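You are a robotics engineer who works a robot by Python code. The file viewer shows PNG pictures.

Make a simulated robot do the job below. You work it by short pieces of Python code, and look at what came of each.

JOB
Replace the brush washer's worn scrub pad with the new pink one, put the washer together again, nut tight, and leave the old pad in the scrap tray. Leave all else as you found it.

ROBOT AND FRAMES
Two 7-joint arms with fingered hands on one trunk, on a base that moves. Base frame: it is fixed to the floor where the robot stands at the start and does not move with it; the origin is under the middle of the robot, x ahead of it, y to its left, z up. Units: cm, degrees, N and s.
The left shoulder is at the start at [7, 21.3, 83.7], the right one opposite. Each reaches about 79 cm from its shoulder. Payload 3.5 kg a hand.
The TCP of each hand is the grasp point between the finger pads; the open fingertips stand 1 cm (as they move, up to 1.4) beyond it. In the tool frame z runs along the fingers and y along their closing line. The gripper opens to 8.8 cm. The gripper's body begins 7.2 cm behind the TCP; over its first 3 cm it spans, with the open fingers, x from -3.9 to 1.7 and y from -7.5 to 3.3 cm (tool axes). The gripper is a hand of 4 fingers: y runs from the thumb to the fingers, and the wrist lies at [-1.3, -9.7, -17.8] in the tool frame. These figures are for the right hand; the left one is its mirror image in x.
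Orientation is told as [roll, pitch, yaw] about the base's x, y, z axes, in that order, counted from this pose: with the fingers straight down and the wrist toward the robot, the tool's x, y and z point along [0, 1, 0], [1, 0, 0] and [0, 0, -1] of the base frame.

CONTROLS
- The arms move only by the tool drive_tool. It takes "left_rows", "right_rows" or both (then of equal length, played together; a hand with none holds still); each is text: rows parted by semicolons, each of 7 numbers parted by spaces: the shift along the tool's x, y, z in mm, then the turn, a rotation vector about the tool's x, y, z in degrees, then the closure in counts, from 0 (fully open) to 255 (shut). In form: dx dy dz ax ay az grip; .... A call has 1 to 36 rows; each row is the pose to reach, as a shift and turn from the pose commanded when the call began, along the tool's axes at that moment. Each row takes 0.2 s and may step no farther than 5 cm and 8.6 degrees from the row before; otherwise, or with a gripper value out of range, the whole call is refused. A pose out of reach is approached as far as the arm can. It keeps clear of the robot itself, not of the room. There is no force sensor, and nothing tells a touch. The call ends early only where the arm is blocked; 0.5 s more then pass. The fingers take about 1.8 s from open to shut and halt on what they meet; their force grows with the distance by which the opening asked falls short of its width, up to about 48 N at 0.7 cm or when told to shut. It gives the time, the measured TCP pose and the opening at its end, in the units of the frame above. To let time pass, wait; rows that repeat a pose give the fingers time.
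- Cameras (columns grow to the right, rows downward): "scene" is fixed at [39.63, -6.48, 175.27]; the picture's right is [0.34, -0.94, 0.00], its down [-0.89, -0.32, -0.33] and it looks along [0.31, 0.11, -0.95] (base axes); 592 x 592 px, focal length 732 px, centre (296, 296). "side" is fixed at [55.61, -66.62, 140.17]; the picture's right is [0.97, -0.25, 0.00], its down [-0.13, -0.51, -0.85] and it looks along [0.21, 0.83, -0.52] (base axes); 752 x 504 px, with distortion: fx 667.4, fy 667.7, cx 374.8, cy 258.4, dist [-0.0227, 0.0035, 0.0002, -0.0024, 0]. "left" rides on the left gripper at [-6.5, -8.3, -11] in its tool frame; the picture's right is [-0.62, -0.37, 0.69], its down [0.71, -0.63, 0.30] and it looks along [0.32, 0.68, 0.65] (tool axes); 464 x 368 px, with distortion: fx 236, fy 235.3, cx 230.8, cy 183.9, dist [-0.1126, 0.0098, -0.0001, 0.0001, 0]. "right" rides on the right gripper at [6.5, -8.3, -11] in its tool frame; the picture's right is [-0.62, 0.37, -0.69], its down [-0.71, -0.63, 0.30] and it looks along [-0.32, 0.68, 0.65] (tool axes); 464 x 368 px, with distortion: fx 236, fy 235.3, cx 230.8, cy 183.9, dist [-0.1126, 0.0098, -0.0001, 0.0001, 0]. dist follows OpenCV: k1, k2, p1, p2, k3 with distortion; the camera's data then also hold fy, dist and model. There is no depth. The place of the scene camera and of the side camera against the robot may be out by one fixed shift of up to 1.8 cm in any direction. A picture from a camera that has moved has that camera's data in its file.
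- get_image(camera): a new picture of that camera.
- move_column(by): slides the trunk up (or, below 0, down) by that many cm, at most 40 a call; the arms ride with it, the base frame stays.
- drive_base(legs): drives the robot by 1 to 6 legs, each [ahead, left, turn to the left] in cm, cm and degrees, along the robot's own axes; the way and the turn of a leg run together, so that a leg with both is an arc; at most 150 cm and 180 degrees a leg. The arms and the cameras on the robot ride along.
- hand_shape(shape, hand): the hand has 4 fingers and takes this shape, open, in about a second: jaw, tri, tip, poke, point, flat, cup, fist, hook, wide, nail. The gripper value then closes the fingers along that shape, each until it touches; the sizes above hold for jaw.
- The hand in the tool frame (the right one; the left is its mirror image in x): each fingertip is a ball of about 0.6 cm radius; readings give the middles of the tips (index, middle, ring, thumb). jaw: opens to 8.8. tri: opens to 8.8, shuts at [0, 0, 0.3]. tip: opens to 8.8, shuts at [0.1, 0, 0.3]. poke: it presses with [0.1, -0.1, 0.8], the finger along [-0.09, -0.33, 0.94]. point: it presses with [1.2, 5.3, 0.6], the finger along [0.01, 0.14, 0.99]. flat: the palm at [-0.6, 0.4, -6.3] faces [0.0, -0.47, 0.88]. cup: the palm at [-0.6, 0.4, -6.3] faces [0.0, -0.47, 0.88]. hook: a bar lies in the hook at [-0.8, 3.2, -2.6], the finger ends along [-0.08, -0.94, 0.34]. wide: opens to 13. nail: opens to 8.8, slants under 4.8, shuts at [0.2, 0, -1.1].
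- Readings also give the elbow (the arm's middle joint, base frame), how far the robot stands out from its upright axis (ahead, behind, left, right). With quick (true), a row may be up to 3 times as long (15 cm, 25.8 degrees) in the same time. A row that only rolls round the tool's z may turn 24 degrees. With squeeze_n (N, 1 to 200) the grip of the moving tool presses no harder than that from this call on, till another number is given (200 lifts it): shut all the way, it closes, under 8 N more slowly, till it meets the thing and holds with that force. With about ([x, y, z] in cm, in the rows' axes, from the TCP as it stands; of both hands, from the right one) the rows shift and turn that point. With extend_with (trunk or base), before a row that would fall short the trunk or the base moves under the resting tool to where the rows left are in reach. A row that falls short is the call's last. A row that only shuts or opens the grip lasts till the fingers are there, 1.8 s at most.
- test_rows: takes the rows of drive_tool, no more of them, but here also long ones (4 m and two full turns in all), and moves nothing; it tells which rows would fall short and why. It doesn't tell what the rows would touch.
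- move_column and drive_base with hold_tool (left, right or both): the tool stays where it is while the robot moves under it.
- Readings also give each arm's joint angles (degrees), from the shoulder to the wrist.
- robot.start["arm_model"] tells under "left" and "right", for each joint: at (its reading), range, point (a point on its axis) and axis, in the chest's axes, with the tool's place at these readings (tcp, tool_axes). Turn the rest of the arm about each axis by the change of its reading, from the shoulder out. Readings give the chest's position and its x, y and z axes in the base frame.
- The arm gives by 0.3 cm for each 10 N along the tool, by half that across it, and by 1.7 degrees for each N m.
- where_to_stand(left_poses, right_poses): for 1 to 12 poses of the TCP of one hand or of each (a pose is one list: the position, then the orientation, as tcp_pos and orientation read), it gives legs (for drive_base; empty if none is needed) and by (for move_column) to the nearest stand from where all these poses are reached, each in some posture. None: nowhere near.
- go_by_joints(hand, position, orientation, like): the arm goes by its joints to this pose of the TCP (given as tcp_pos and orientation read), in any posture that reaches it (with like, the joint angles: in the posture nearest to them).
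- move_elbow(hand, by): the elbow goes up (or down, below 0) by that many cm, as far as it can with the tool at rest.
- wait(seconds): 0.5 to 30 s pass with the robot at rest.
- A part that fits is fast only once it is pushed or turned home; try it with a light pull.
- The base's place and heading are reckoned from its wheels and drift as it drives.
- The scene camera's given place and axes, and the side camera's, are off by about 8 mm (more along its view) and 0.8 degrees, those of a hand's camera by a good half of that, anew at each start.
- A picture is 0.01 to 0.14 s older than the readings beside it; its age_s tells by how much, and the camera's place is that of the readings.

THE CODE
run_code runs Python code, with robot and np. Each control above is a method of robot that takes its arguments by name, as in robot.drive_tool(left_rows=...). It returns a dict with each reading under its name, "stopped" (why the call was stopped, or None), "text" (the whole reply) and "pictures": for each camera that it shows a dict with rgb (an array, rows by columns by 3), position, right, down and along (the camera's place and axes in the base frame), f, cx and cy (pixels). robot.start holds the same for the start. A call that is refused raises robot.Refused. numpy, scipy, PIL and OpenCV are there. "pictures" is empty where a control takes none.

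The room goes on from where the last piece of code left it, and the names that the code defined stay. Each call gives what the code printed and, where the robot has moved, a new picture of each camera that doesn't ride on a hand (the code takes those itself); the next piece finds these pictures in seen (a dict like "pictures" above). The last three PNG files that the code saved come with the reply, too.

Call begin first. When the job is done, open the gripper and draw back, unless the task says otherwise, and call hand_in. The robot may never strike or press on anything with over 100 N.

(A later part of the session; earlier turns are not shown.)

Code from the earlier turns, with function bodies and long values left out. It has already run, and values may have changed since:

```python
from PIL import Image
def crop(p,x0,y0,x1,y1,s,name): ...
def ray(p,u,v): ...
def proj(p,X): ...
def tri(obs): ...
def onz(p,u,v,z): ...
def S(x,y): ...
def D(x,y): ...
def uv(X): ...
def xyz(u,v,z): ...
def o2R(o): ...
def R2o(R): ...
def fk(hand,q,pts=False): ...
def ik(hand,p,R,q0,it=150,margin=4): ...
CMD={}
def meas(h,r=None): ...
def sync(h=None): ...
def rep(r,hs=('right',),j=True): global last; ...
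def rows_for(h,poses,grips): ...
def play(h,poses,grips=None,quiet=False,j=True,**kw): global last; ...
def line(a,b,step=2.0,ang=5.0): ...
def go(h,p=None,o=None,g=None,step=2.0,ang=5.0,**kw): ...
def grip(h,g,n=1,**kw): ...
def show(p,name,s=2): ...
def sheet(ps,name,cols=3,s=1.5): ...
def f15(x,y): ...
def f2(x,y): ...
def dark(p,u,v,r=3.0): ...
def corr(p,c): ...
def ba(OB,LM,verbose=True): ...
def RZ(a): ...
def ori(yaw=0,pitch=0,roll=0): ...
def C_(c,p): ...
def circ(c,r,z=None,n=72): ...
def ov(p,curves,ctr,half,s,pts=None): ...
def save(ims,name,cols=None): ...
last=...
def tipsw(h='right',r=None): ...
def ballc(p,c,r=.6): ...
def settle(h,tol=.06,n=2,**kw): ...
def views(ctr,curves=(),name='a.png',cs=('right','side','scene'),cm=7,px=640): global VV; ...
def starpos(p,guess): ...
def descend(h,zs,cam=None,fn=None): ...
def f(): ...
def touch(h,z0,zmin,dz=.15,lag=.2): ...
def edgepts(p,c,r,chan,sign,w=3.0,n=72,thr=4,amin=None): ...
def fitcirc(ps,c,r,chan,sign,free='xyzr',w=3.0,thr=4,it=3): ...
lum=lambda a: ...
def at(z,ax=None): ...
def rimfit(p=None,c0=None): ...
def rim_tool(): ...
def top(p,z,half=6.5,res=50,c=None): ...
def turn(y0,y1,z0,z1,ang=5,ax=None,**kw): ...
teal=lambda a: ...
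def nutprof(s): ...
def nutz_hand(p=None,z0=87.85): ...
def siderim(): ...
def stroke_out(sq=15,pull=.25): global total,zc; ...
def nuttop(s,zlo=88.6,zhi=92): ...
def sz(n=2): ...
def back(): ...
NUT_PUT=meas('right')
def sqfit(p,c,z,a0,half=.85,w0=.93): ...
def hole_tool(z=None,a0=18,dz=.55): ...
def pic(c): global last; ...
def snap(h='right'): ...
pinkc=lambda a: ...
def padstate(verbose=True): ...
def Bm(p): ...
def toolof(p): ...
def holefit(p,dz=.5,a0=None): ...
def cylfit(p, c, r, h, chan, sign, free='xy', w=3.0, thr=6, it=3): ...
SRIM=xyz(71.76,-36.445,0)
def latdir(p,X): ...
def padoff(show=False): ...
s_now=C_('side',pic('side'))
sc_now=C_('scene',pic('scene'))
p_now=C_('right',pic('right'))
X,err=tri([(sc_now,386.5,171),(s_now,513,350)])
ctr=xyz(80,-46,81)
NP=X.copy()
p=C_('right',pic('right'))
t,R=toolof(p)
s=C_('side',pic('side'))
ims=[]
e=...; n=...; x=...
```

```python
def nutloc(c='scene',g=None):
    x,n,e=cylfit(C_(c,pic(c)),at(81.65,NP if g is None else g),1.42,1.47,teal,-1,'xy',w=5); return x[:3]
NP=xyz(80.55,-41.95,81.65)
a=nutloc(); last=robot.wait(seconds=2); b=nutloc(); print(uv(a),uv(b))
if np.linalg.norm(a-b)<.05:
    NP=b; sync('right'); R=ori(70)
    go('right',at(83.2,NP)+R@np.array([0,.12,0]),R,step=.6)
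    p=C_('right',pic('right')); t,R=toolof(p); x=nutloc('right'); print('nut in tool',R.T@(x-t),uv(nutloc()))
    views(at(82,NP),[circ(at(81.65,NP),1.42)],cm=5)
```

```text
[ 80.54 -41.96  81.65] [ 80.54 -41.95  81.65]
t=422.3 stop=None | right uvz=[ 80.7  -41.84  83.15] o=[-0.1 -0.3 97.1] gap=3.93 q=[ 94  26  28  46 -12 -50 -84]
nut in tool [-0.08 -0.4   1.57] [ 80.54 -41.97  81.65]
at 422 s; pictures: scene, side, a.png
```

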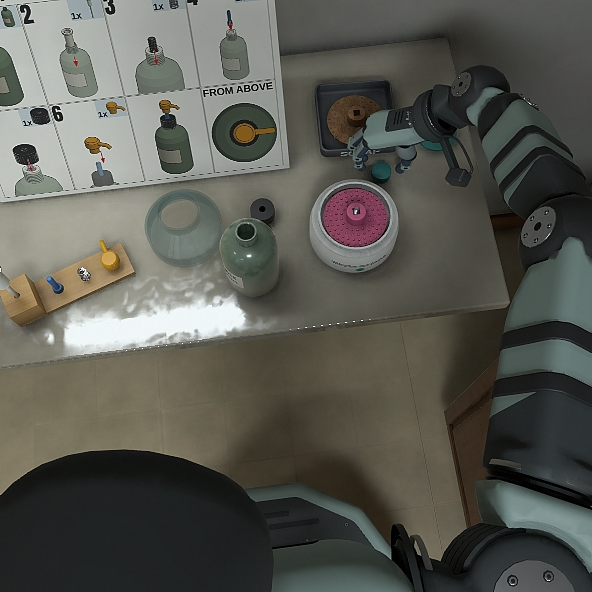

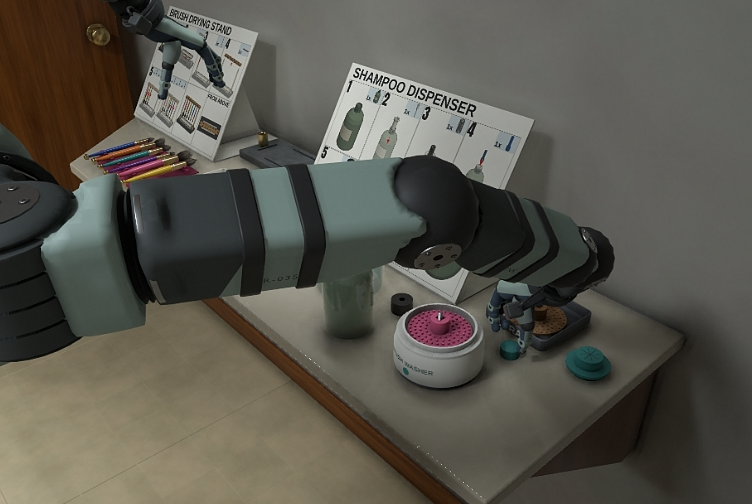

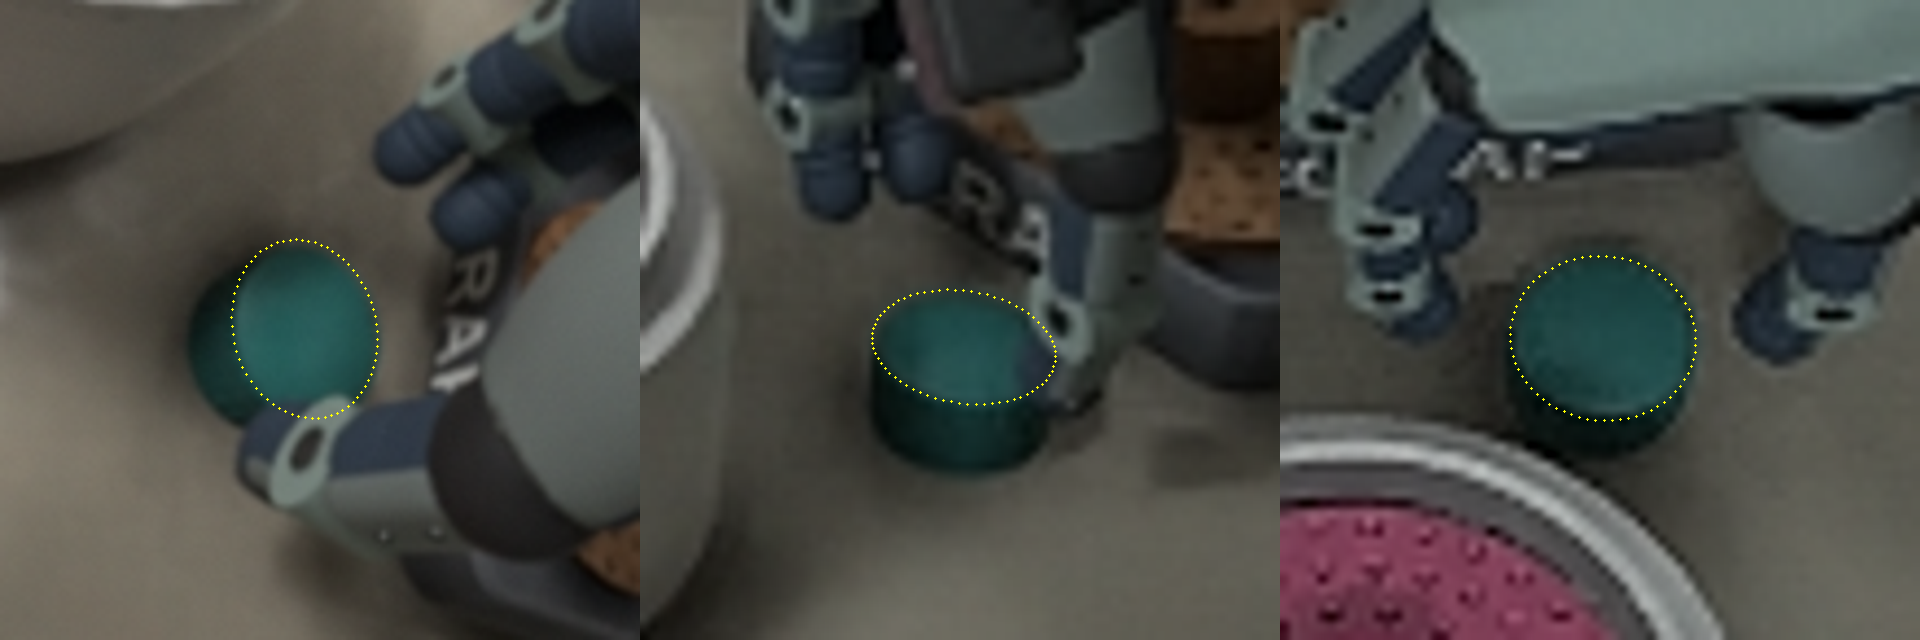

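```python
R=ori(70); go('right',CMD['right'][0]+R@np.array([.14,-.12,0]),quiet=True)
go('right',at(81.2,CMD['right'][0]),step=.5)
r=grip('right',255,n=2,squeeze_n=12); print(r['right_fingertips']); n0=C_('right',pic('right')); print('nut',uv(nutloc()))
go('right',CMD['right'][0]+[0,0,1.5],step=.5); go('right',at(92.5,CMD['right'][0]),step=1.2)
go('right',at(92.5),ori(70),step=1.2); print(last['right_fingertips']); n1=C_('right',pic('right'))
save([np.array(Image.fromarray(p['rgb'][170:280,160:270]).resize((660,660),Image.BICUBIC)) for p in (n0,n1)],'b.png')
t=meas('right')[0]
views(at(90.5),[circ(t,1.42,t[2]+.5),circ(t,1.42,t[2]-.97)],cm=5,cs=('right','side','scene'))
```

```text
t=424.3 stop=None | right uvz=[ 80.46 -41.82  81.31] o=[ 0.1 -0.3 97. ] gap=3.93 q=[ 91  25  29  43 -13 -50 -85]
t=425.8 stop=None | right uvz=[ 80.46 -41.8   81.3 ] o=[ 0.2 -0.3 97. ] gap=1.84 q=[ 91  25  29  43 -13 -50 -85]
[[0.64, 1.19, 0.39], [-0.85, 1.64, 0.26], [-2.08, -0.59, -4.91], [-0.12, -1.8, 0.27]]
nut [ 80.69 -42.07  81.65]
t=426.9 stop=None | right uvz=[ 80.44 -41.95  82.73] o=[ 0.1 -0.2 97. ] gap=1.74 q=[ 94  26  28  46 -12 -50 -84]
t=429.1 stop=None | right uvz=[ 80.49 -41.81  92.56] o=[ 0.2 -0.3 97. ] gap=1.68 q=[110  28  23  57 -10 -52 -80]
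t=431.4 stop=None | right uvz=[ 71.95 -36.59  92.51] o=[ 0.1 -0.3 97. ] gap=1.68 q=[126  33  21  92  -1 -32 -85]
[[0.64, 1.19, 0.39], [-0.87, 1.6, 0.35], [-2.07, -0.34, -5.54], [-0.07, -1.78, 0.34]]
at 431 s; pictures: scene, side, b.png, a.png
```

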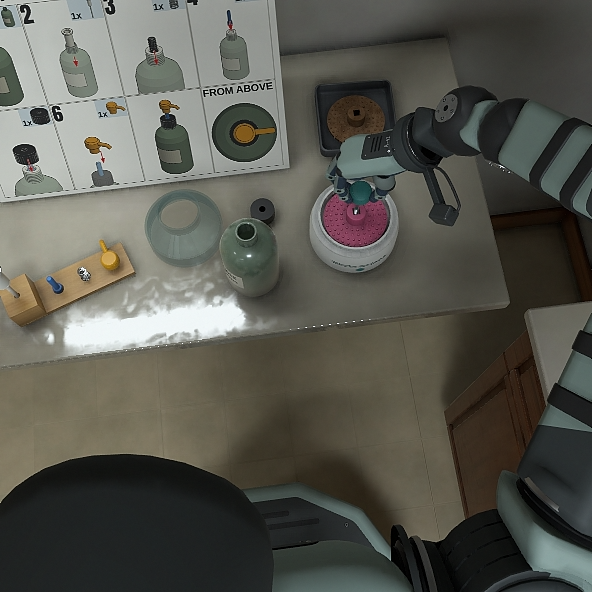

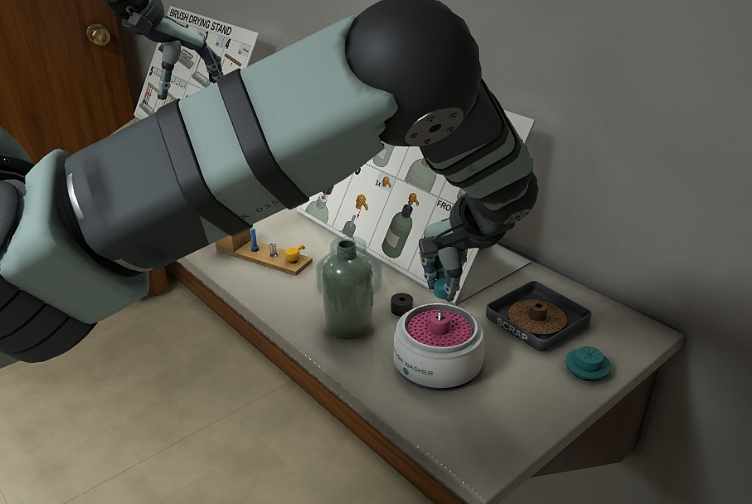

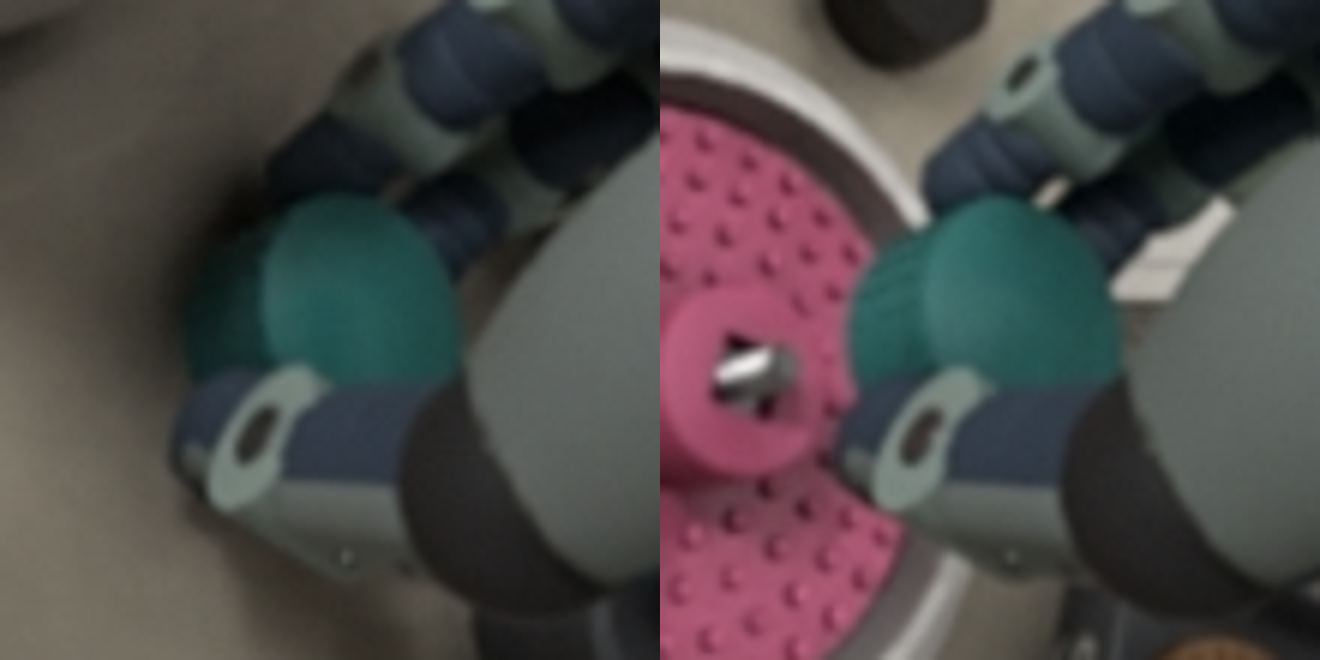

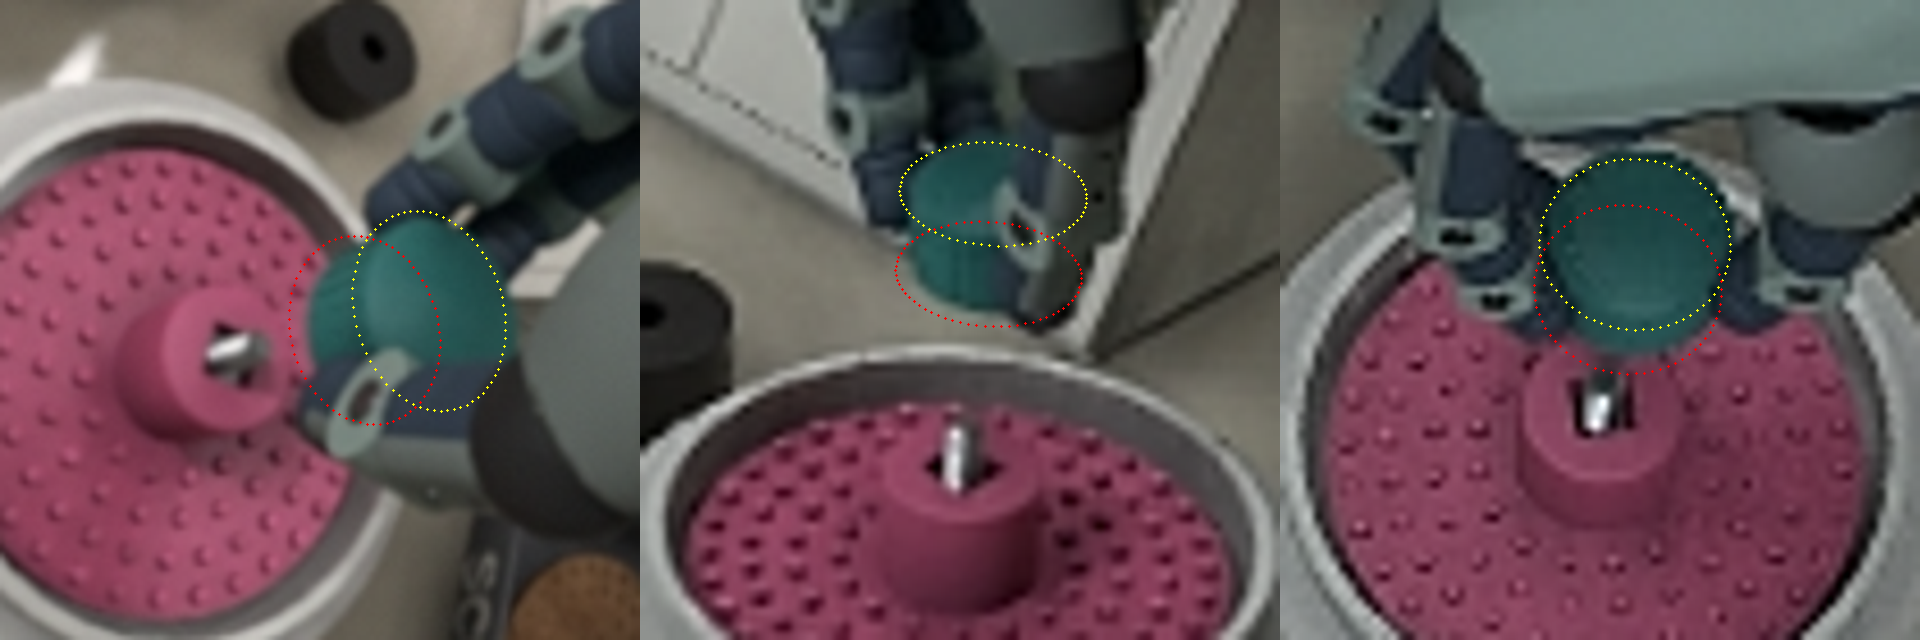

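```python
CRIM=xyz(71.82,-36.40,0)
def nutoff(save_=True,dz=.36):
    p=C_('right',pic('right')); t,R=toolof(p); z=t[2]-.06+dz; c,_,_=rimfit(p); g=t+R@np.array([-.4,-.2,0])
    A=[];b=[];ims=[];msg=''
    for q,ref,hf in ((p,c,55),(C_('side',pic('side')),SRIM,26),(C_('scene',pic('scene')),CRIM,26)):
        x,n,e=cylfit(q,at(z,g),1.40,1.47,teal,-1,'xy',w=5 if q is p else 2.5,thr=5)
        x,n,e=cylfit(q,x[:3],1.40,1.47,teal,-1,'xy',w=2,thr=5)
        l=latdir(q,t); d=x[:3]-ref; d[2]=0; A.append(l[:2]); b.append(l@d); msg+=' | d %s lat %.3f n%d e%.3f'%(uv(d)[:2],l@d,n,e)
        ims.append(ov(q,[circ(x[:3],1.4),circ(x[:3]-[0,0,1.47],1.4)],at(89),hf,640/2/hf))
    o=np.linalg.lstsq(np.array(A),np.array(b),rcond=None)[0]; print('z %.2f'%(t[2]-.06),msg,'-> off',uv(np.r_[o,0])[:2],'res',np.array(A)@o-b)
    if save_: save(ims,'a.png')
    return np.r_[o,0]
R=ori(110); go('right',at(90.4)+R@np.array([.2,.25,0]),R,step=.5,ang=5)
o=nutoff()
```

```text
t=433.5 stop=None | right uvz=[ 71.51 -36.22  90.34] o=[  0.1  -0.2 137.1] gap=1.68 q=[ 114   22   19   70  -14  -63 -107]
z 90.38  | d [0.16 0.49] lat -0.037 n72 e0.018 | d [0.38 0.4 ] lat 0.043 n101 e0.053 | d [0.21 0.28] lat 0.328 n42 e0.017 -> off [0.15 0.27] res [-0.05  0.05 -0.03]
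at 433 s; pictures: scene, side, a.png
```

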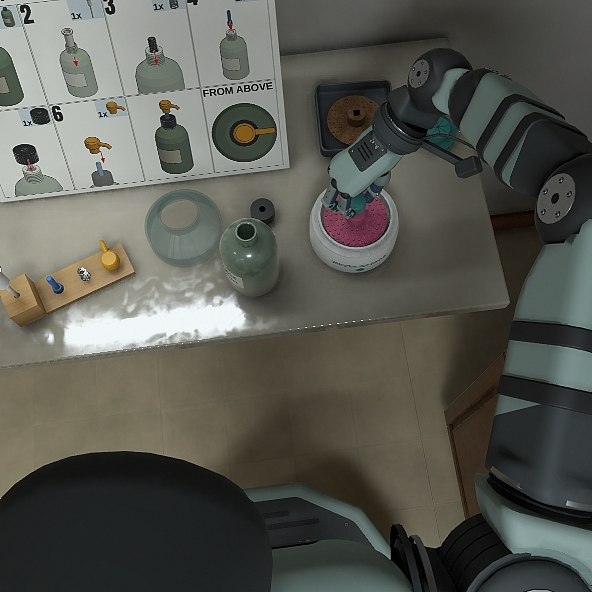

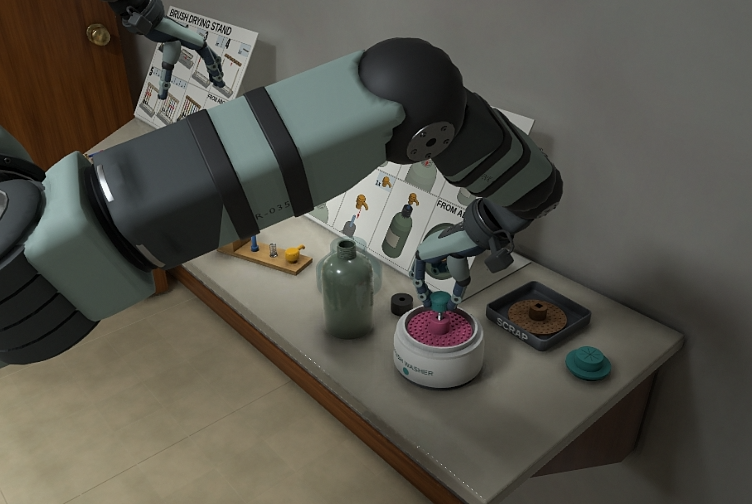

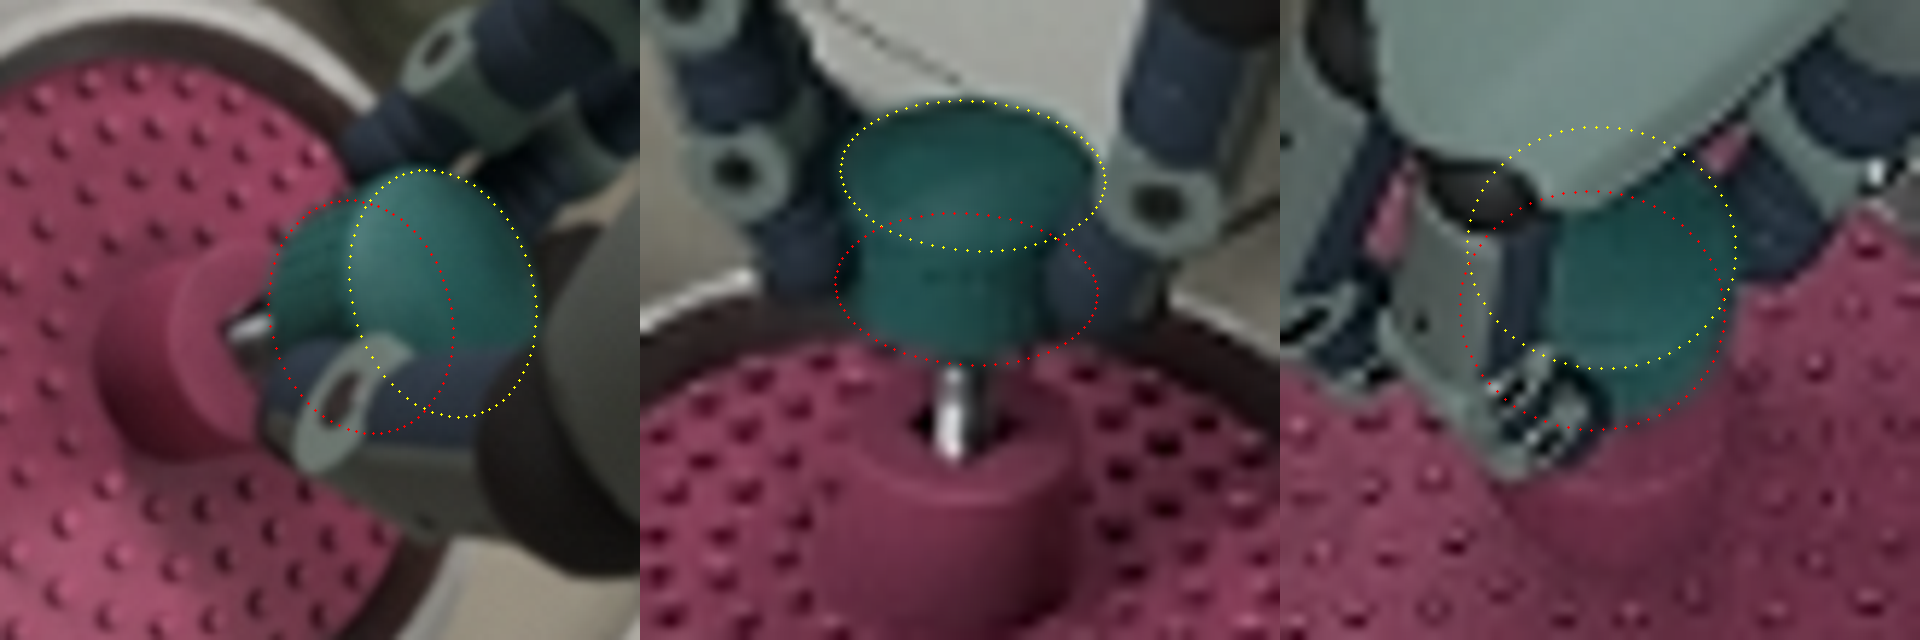

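```python
go('right',CMD['right'][0]-xyz(.13,.27,0)); o=nutoff(dz=.55)
# commanded point that stands on the axis
PIV=CMD['right'][0]+ori(110)@np.array([-.36,-.12,0])-o
def orbit(y0,y1,z0,z1,ecc,ang=5,**kw):
    n=int(np.ceil(abs(y1-y0)/ang)); L=[]
    for k in range(1,n+1):
        R=ori(y0+(y1-y0)*k/n); L.append((at(z0+(z1-z0)*k/n,PIV)-R@np.r_[ecc,0],R))
    return play('right',L,**kw)
ecc=np.array([-.36,-.12]); print(uv(PIV))
orbit(110,70,90.4,90.4,ecc); o70=nutoff(False,dz=.55)
orbit(70,0,90.4,90.4,ecc); o0=nutoff(dz=.55)
```

```text
t=434.2 stop=None | right uvz=[ 71.51 -36.56  90.44] o=[  0.1  -0.2 137. ] gap=1.68 q=[ 114   22   18   70  -14  -63 -107]
z 90.52  | d [0.03 0.01] lat -0.028 n68 e0.012 | d [-0.01  0.02] lat 0.019 n100 e0.083 | d [-0.02  0.06] lat 0.056 n41 e0.013 -> off [0.04 0.05] res [ 0.   -0.01  0.  ]
[ 71.79 -36.53  90.4 ]
t=436.2 stop=None | right uvz=[ 71.59 -36.39  90.42] o=[ 0.3 -0.2 96.8] gap=1.75 q=[123  33  22  92  -2 -30 -86]
z 90.56  | d [ 0.04 -0.17] lat -0.161 n68 e0.025 | d [ 0.01 -0.27] lat -0.207 n79 e0.047 | d [-0.11 -0.15] lat -0.176 n97 e0.033 -> off [ 0.05 -0.2 ] res [-0.03  0.03  0.  ]
t=439.9 stop=None | right uvz=[ 71.99 -36.14  90.52] o=[ 0.3  0.  27. ] gap=1.75 q=[127  25  30 112  32  18 -14]
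z 90.53  | d [-0.07 -0.27] lat -0.259 n60 e0.025 | d [-0.04 -0.11] lat -0.053 n91 e0.079 | d [ 0.08 -0.24] lat -0.209 n15 e0.006 -> off [-0.15 -0.19] res [ 0.02  0.01 -0.02]
at 440 s; pictures: scene, side, a.png
```

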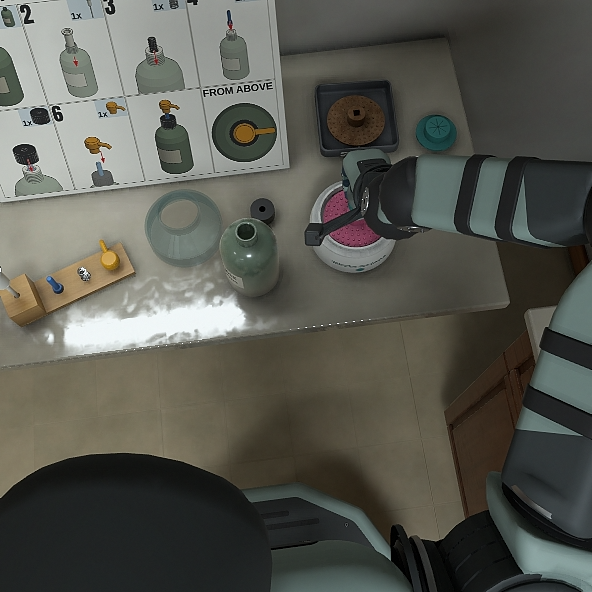

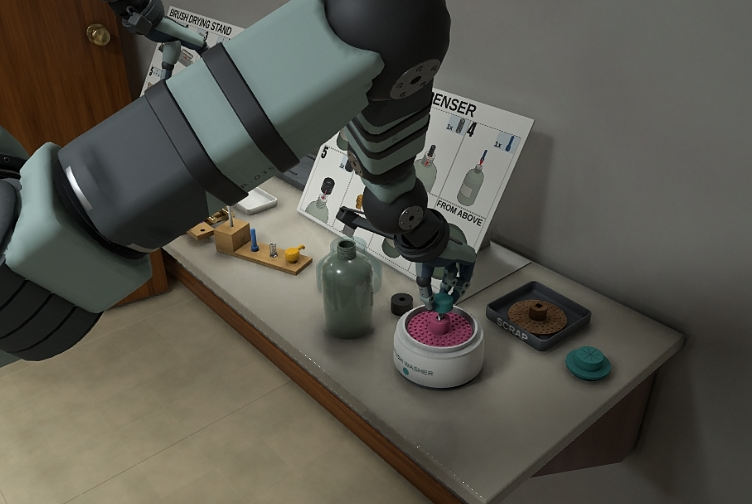

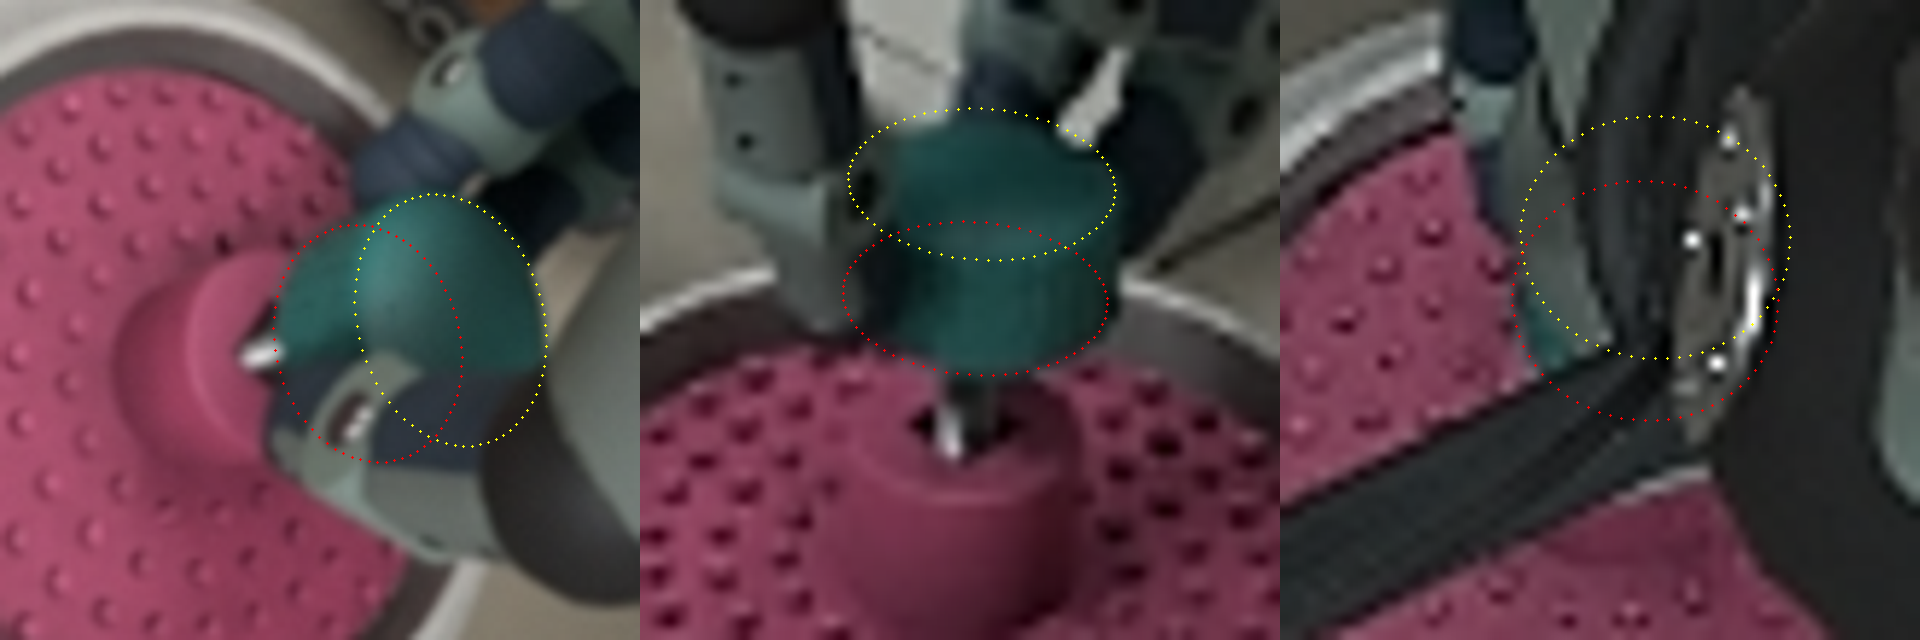

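```python
orbit(0,120,90.4,90.4,ecc,ang=7,quiet=True); orbit(120,110,90.4,90.4,ecc,ang=3)
for k in range(3):
    o=nutoff(False,dz=.55)
    if np.linalg.norm(o)<.05: break
    go('right',CMD['right'][0]-o*.85,quiet=True); PIV=PIV-o*.85
descend('right',[89.95]); o=nutoff(False,dz=.55)
if np.linalg.norm(o)>.06: go('right',CMD['right'][0]-o*.8,quiet=True); PIV=PIV-o*.8; o=nutoff(False,dz=.55)
print('top',sz())
z=89.95
while z>88.8:
    z-=.15; p_=CMD['right'][0].copy(); p_[2]=z; r=go('right',p_,quiet=True)
    zz=np.mean([meas('right')[0][2],toolof(C_('right',pic('right')))[0][2]-.06]); print('cmd %.2f z %.2f lag %.2f'%(z,zz,zz-z),'top',sz(),r['right_orientation'],r['right_finger_gap'])
    if zz-z>.22 or r['stopped']: break
o=nutoff(dz=.55)
```

```text
t=445.1 stop=None | right uvz=[ 71.49 -36.72  90.59] o=[ -0.2  -0.3 136.8] gap=1.68 q=[ 114   23   18   70  -15  -63 -107]
z 90.48  | d [ 0.06 -0.15] lat -0.095 n65 e0.016 | d [ 0.02 -0.01] lat -0.021 n92 e0.075 | d [ 0.04 -0.12] lat -0.103 n39 e0.020 -> off [ 0.03 -0.08] res [ 0.05 -0.06  0.03]
z 90.42  | d [ 0.01 -0.03] lat -0.021 n64 e0.017 | d [-0.05 -0.15] lat -0.081 n102 e0.075 | d [-0.02 -0.02] lat -0.025 n39 e0.016 -> off [ 0.03 -0.05] res [-0.02  0.02 -0.01]
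z 90.42  | d [ 0.02 -0.01] lat -0.022 n65 e0.019 | d [-0.02 -0.15] lat -0.098 n102 e0.062 | d [0.01 0.02] lat 0.019 n38 e0.017 -> off [ 0.06 -0.02] res [-0.04  0.04 -0.02]
cmd 89.95 [ 71.34 -36.46  89.94] [-0.2, -0.4, 136.9] 1.66 [ 0.69  1.11  0.39 -0.61  1.5   0.31 -0.01 -1.73  0.16] 
z 89.90  | d [-0.08  0.1 ] lat 0.096 n69 e0.014 | d [0.05 0.03] lat -0.017 n94 e0.038 | d [-0.04  0.04] lat 0.023 n40 e0.011 -> off [-0.05  0.01] res [-0.05  0.05 -0.03]
top 90.378
cmd 89.80 z 89.82 lag 0.02 top 90.148 [-0.2, -0.4, 136.9] 1.66
cmd 89.65 z 89.62 lag -0.03 top 90.041 [-0.2, -0.4, 136.9] 1.66
cmd 89.50 z 89.52 lag 0.02 top 89.966 [-0.2, -0.4, 136.9] 1.66
cmd 89.35 z 89.41 lag 0.06 top 89.82 [-0.2, -0.4, 136.9] 1.7
cmd 89.20 z 89.06 lag -0.14 top 89.643 [-0.2, -0.4, 136.9] 1.7
cmd 89.05 z 89.10 lag 0.05 top 89.495 [-0.2, -0.4, 136.9] 1.65
cmd 88.90 z 89.08 lag 0.18 top 89.494 [-0.3, -0.4, 136.9] 1.65
cmd 88.75 z 89.08 lag 0.33 top 89.499 [-0.3, -0.4, 136.9] 1.65
z 89.05  | d [0.   0.11] lat 0.024 n66 e0.031 | d [ 0.02 -0.02] lat -0.032 n100 e0.033 | d [0.03 0.06] lat 0.071 n37 e0.021 -> off [0.03 0.04] res [-0.04  0.04 -0.03]
at 452 s; pictures: scene, side, a.png
```

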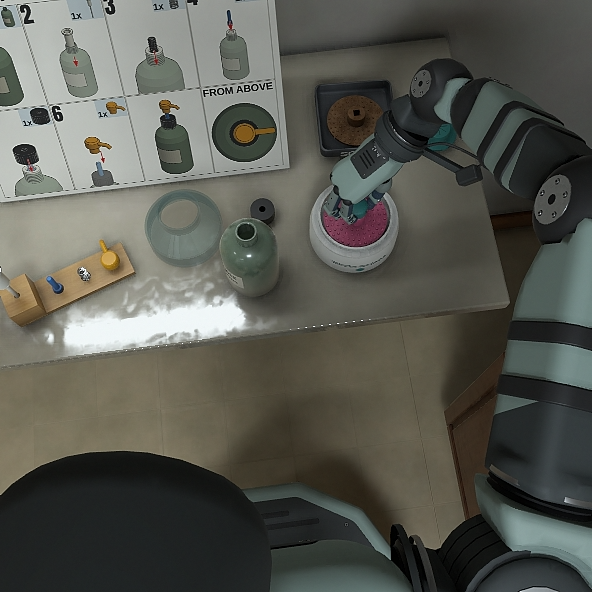

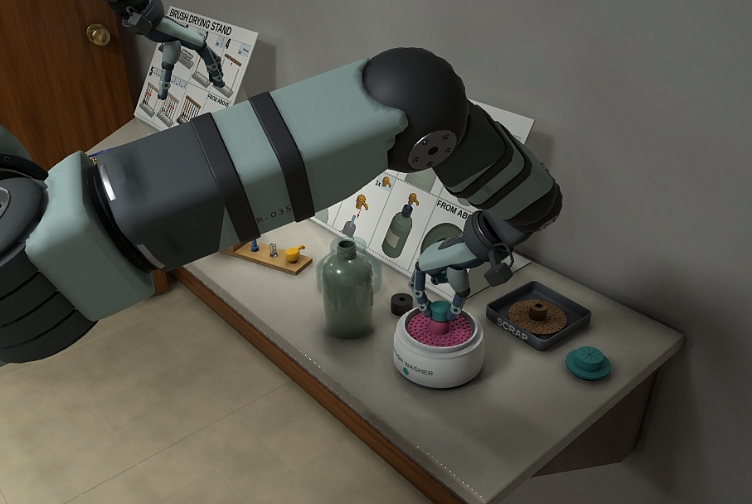

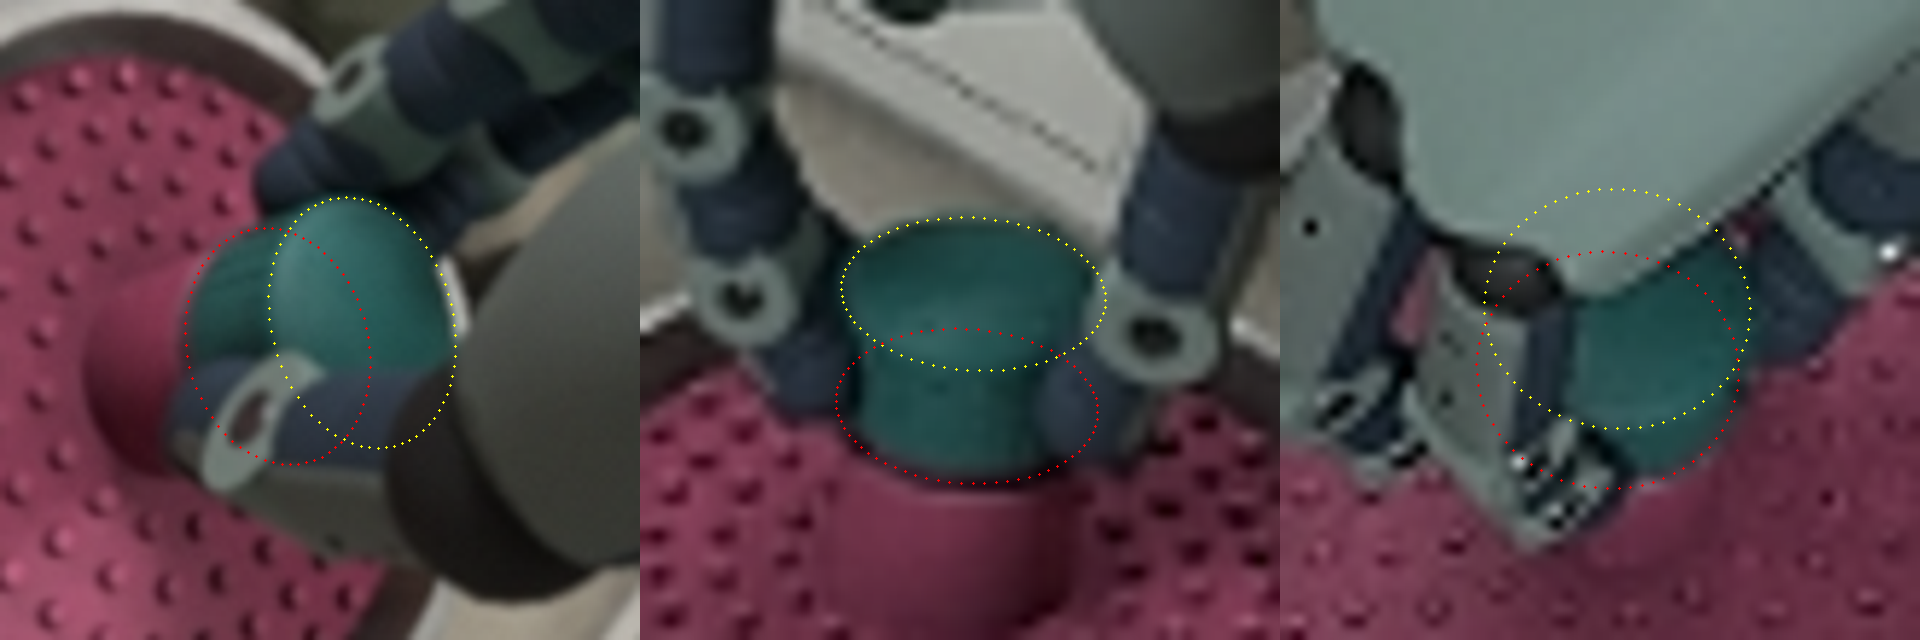

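```python
descend('right',[88.92])
orbit(110,40,88.92,88.9,ecc,ang=4,j=False); print(last['right_fingertips'],siderim())
orbit(40,-30,88.9,88.86,ecc,ang=4,j=False); print(last['right_fingertips'],siderim())
a=(sz(),nutprof(C_('side',pic('side'))),meas('right')[0][2])
go('right',at(89.35,CMD['right'][0]),step=.15,j=False)
b=(sz(),nutprof(C_('side',pic('side'))),meas('right')[0][2]); print(a,b)
views(at(88),cm=4,cs=('right','side'))
```

```text
cmd 88.92 [ 71.39 -36.41  89.14] [-0.3, -0.4, 136.9] 1.7 [ 0.72  1.07  0.29 -0.68  1.5   0.29  0.02 -1.84  0.17] 
t=456.1 stop=None | right uvz=[ 71.7  -36.11  89.03] o=[ 0.  -0.3 67.1] gap=1.75
[[0.84, 1.1, 0.27], [-0.78, 1.66, 0.33], [-2.09, -0.32, -5.53], [0.15, -1.68, 0.19]] [ 71.76 -36.45]
t=460.1 stop=None | right uvz=[ 72.1  -36.09  89.01] o=[ 0.5 -0.2 -2.8] gap=1.73
[[0.76, 1.17, 0.34], [-0.78, 1.66, 0.33], [-2.09, -0.32, -5.53], [-0.06, -1.66, 0.2]] [ 71.76 -36.45]
t=461.2 stop=None | right uvz=[ 72.03 -36.    89.13] o=[ 0.4 -0.2 -2.9] gap=1.72
(89.472, np.float64(88.09426460132481), np.float64(89.01)) (89.474, np.float64(88.09541339313789), np.float64(89.13))
at 461 s; pictures: scene, side, a.png
```

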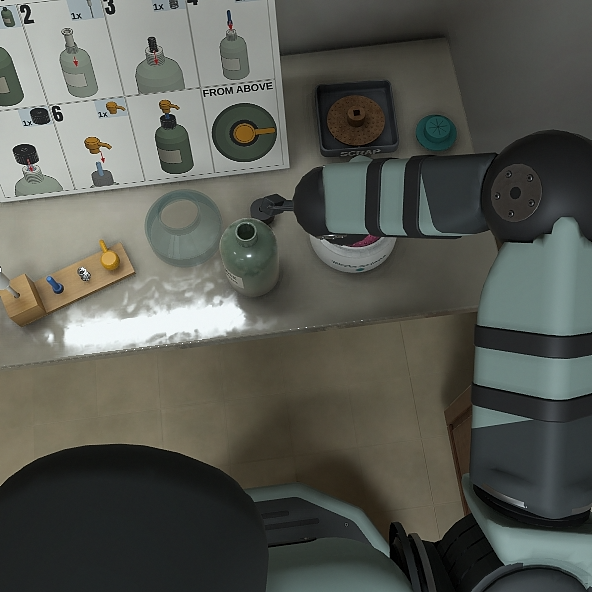

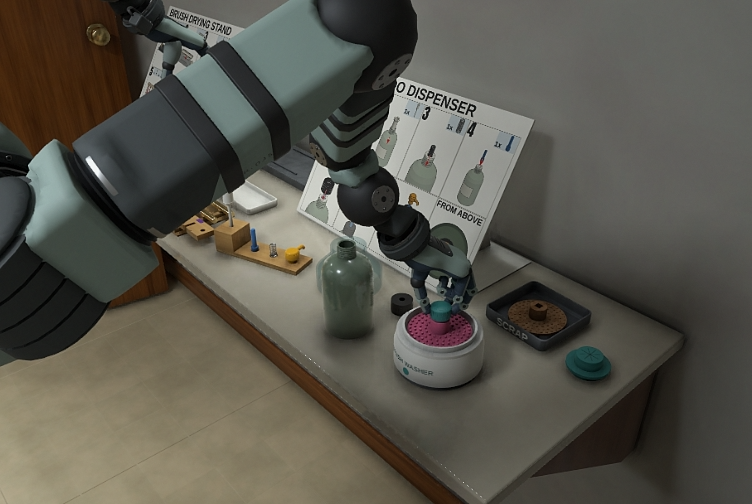

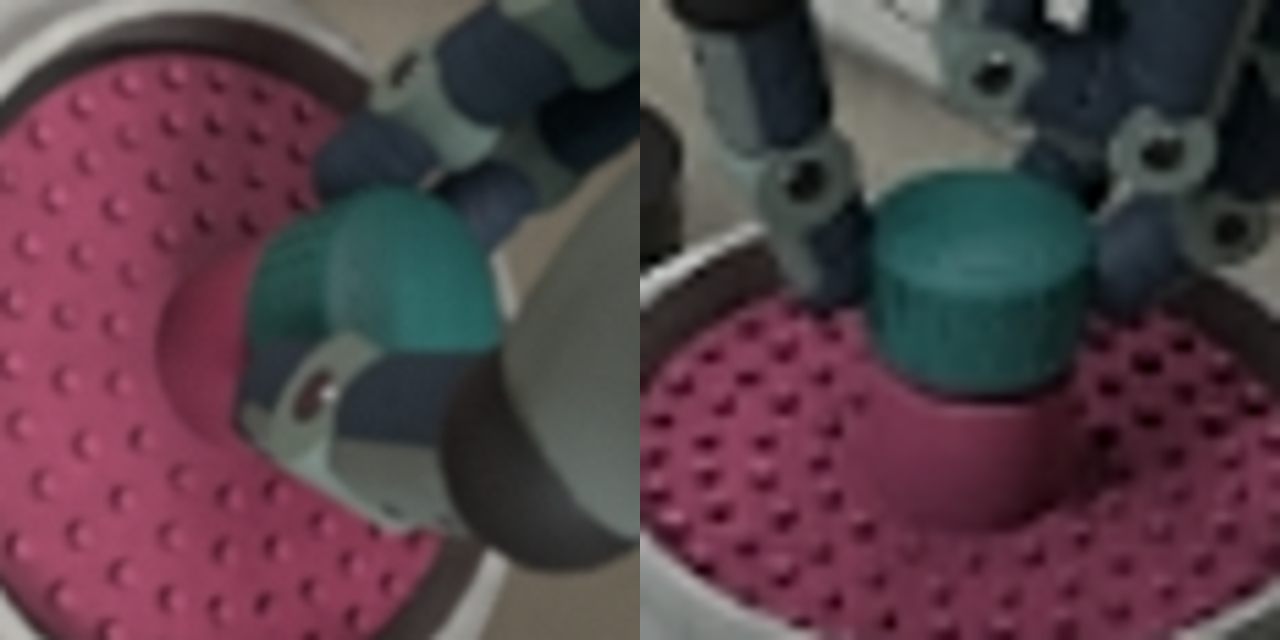

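```python
go('right',at(89.05,CMD['right'][0]),quiet=True); grip('right',130,n=2,quiet=True)
ecc=np.array([-.05,-.05]); zc=89.0; tin=140
print('PIV',uv(PIV))
def btn():
    s=C_('side',pic('side')); g=teal(s['rgb'].astype(float))[360:382,395:417]; w=np.clip(g-15,0,None); ys,xs=np.mgrid[360:382,395:417]; return np.array([(w*xs).sum(),(w*ys).sum()])/w.sum()
def stroke_in(sq=15):
    global zc,tin
    orbit(-30,110,zc,zc,ecc,ang=10,quiet=True); a=sz()
    grip('right',255,n=2,squeeze_n=sq,quiet=True)
    orbit(110,-30,zc,zc-.06,ecc,ang=5,quiet=True); zc-=.04; tin+=140; r=last
    b=sz(); bb=nutprof(C_('side',pic('side')))
    print('turned',tin,'top before %.3f after %.3f bottom %.3f'%(a,b,bb),uv(r['right_tcp_pos']),r['right_orientation'],np.array(r['right_fingertips'])[[0,1,3],:2].ravel(),'btn',btn(),r['stopped'])
    grip('right',130,n=2,quiet=True)
print(btn())
for k in range(4):
    stroke_in()
    if last['stopped']: break
views(at(88),cm=4,cs=('right','side'))
```

```text
PIV [ 71.7 -36.4  90.4]
[405.27 370.69]
Traceback (most recent call last):
  File "code53", line 17, in <module>
    stroke_in()
    ~~~~~~~~~^^
  File "code53", line 9, in stroke_in
    orbit(-30,110,zc,zc,ecc,ang=10,quiet=True); a=sz()
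    ~~~~~^^^^^^^^^^^^^^^^^^^^^^^^^^^^^^^^^^^^^
  File "code50", line 9, in orbit
    return play('right',L,**kw)
  File "code4", line 27, in play
    r=robot.drive_tool(**{h+'_rows':rows_for(h,poses[i:i+36],grips[i:i+36])},**kw)
Refused: row 1 steps farther than a row can; nothing moved
at 463 s; pictures: scene, side
```

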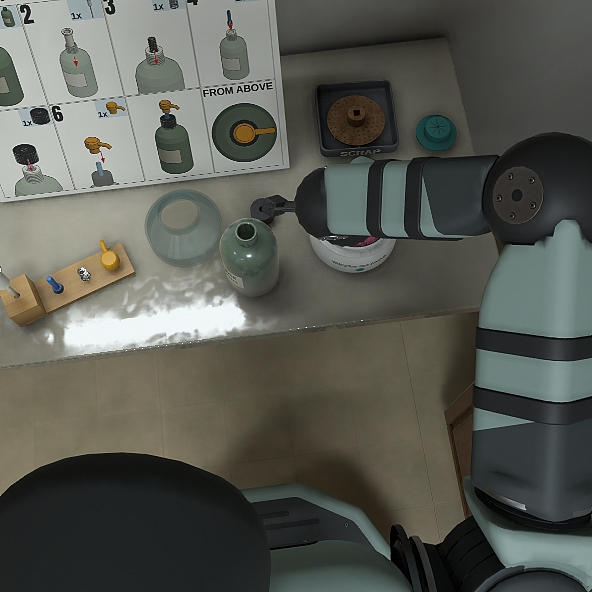

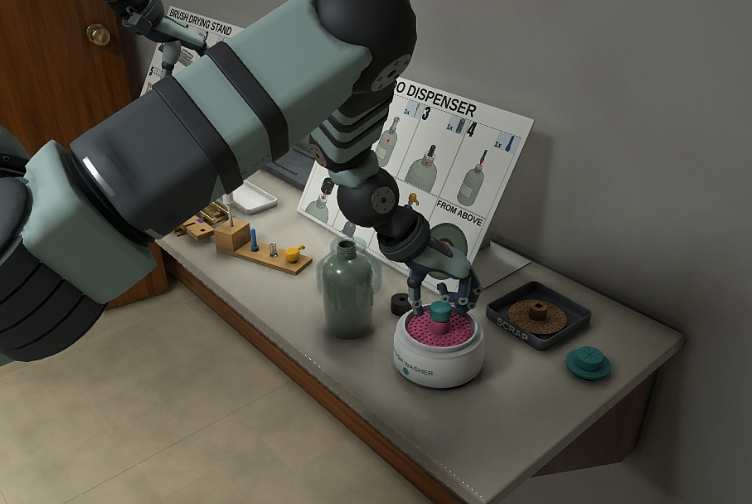

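```python
def stroke_in(sq=15):
    global zc,tin
    orbit(-30,110,zc,zc,ecc,ang=8,quiet=True); a=sz()
    grip('right',255,n=2,squeeze_n=sq,quiet=True)
    orbit(110,-30,zc,zc-.06,ecc,ang=5,quiet=True); zc-=.04; tin+=140; r=last
    b=sz(); bb=nutprof(C_('side',pic('side')))
    print('turned',tin,'top before %.3f after %.3f bottom %.3f'%(a,b,bb),uv(r['right_tcp_pos']),r['right_orientation'],np.array(r['right_fingertips'])[[0,1,3],:2].ravel(),'btn',btn(),r['stopped'])
    grip('right',130,n=2,quiet=True)
for k in range(4):
    stroke_in()
    if last['stopped']: break
views(at(88),cm=4,cs=('right','side'))
```

```text
turned 280 top before 89.460 after 89.413 bottom 88.064 [ 71.98 -36.18  88.92] [0.8, -0.4, -2.9] [ 0.76  1.4  -0.84  1.58  0.02 -1.74] btn [405.27 370.73] None
turned 420 top before 89.431 after 89.374 bottom 88.023 [ 72.13 -36.22  88.9 ] [0.6, -0.2, -2.8] [ 0.86  1.26 -0.6   1.63  0.07 -1.68] btn [405.27 370.72] None
turned 560 top before 89.391 after 89.338 bottom 88.004 [ 71.96 -36.32  88.9 ] [0.6, -0.3, -3.0] [ 0.94  1.31 -0.71  1.6   0.03 -1.75] btn [405.25 370.65] None
turned 700 top before 89.340 after 89.308 bottom 87.973 [ 71.9  -36.13  88.92] [0.9, -0.3, -2.9] [ 0.87  1.24 -0.71  1.58  0.03 -1.73] btn [405.25 370.7 ] None
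at 517 s; pictures: scene, side, a.png
```

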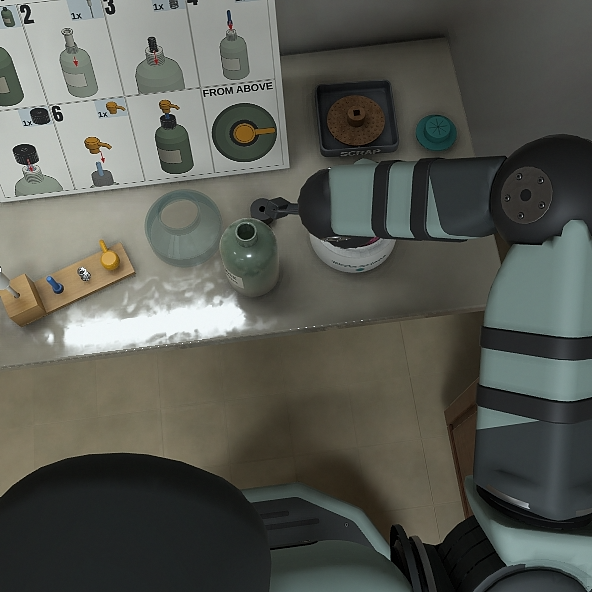

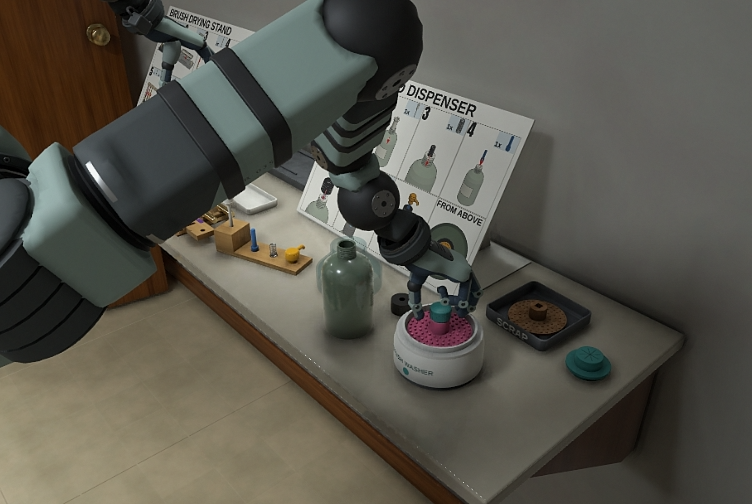

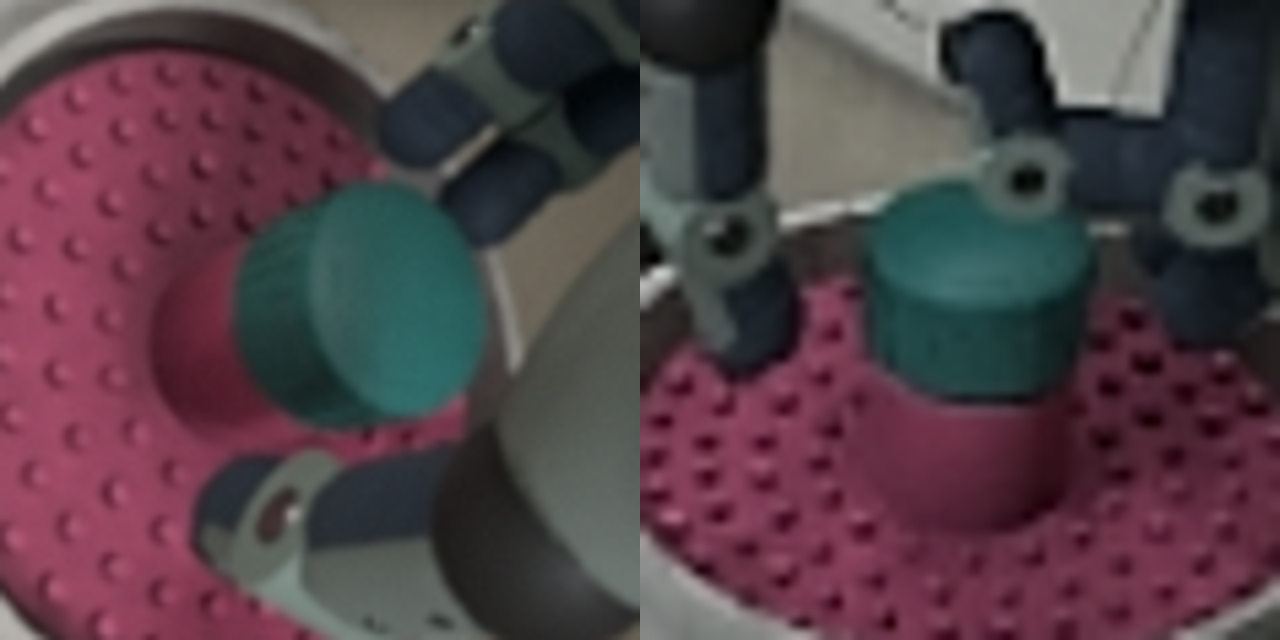

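```python
PIV=xyz(71.82,-36.36,0)
for k in range(4):
    stroke_in()
    if last['stopped']: break
views(at(88),cm=4,cs=('right','side'))
```

```text
turned 840 top before 89.323 after 89.255 bottom 87.976 [ 72.01 -36.48  88.88] [0.5, 0.0, -2.9] [ 0.83  1.45 -0.8   1.54  0.03 -1.72] btn [405.25 370.66] None
turned 980 top before 89.283 after 89.218 bottom 87.970 [ 71.96 -36.39  88.76] [0.2, -0.1, -3.0] [ 0.86  1.5  -0.64  1.44 -0.03 -1.75] btn [405.24 370.68] None
turned 1120 top before 89.248 after 89.186 bottom 87.932 [ 72.05 -36.28  88.73] [0.5, 0.0, -2.9] [ 0.86  1.23 -0.62  1.64  0.04 -1.69] btn [405.26 370.68] None
turned 1260 top before 89.210 after 89.143 bottom 87.908 [ 71.9  -36.36  88.65] [0.6, 0.1, -3.1] [ 0.64  1.62 -0.74  1.62  0.03 -1.73] btn [405.21 370.65] None
at 571 s; pictures: scene, side, a.png
```

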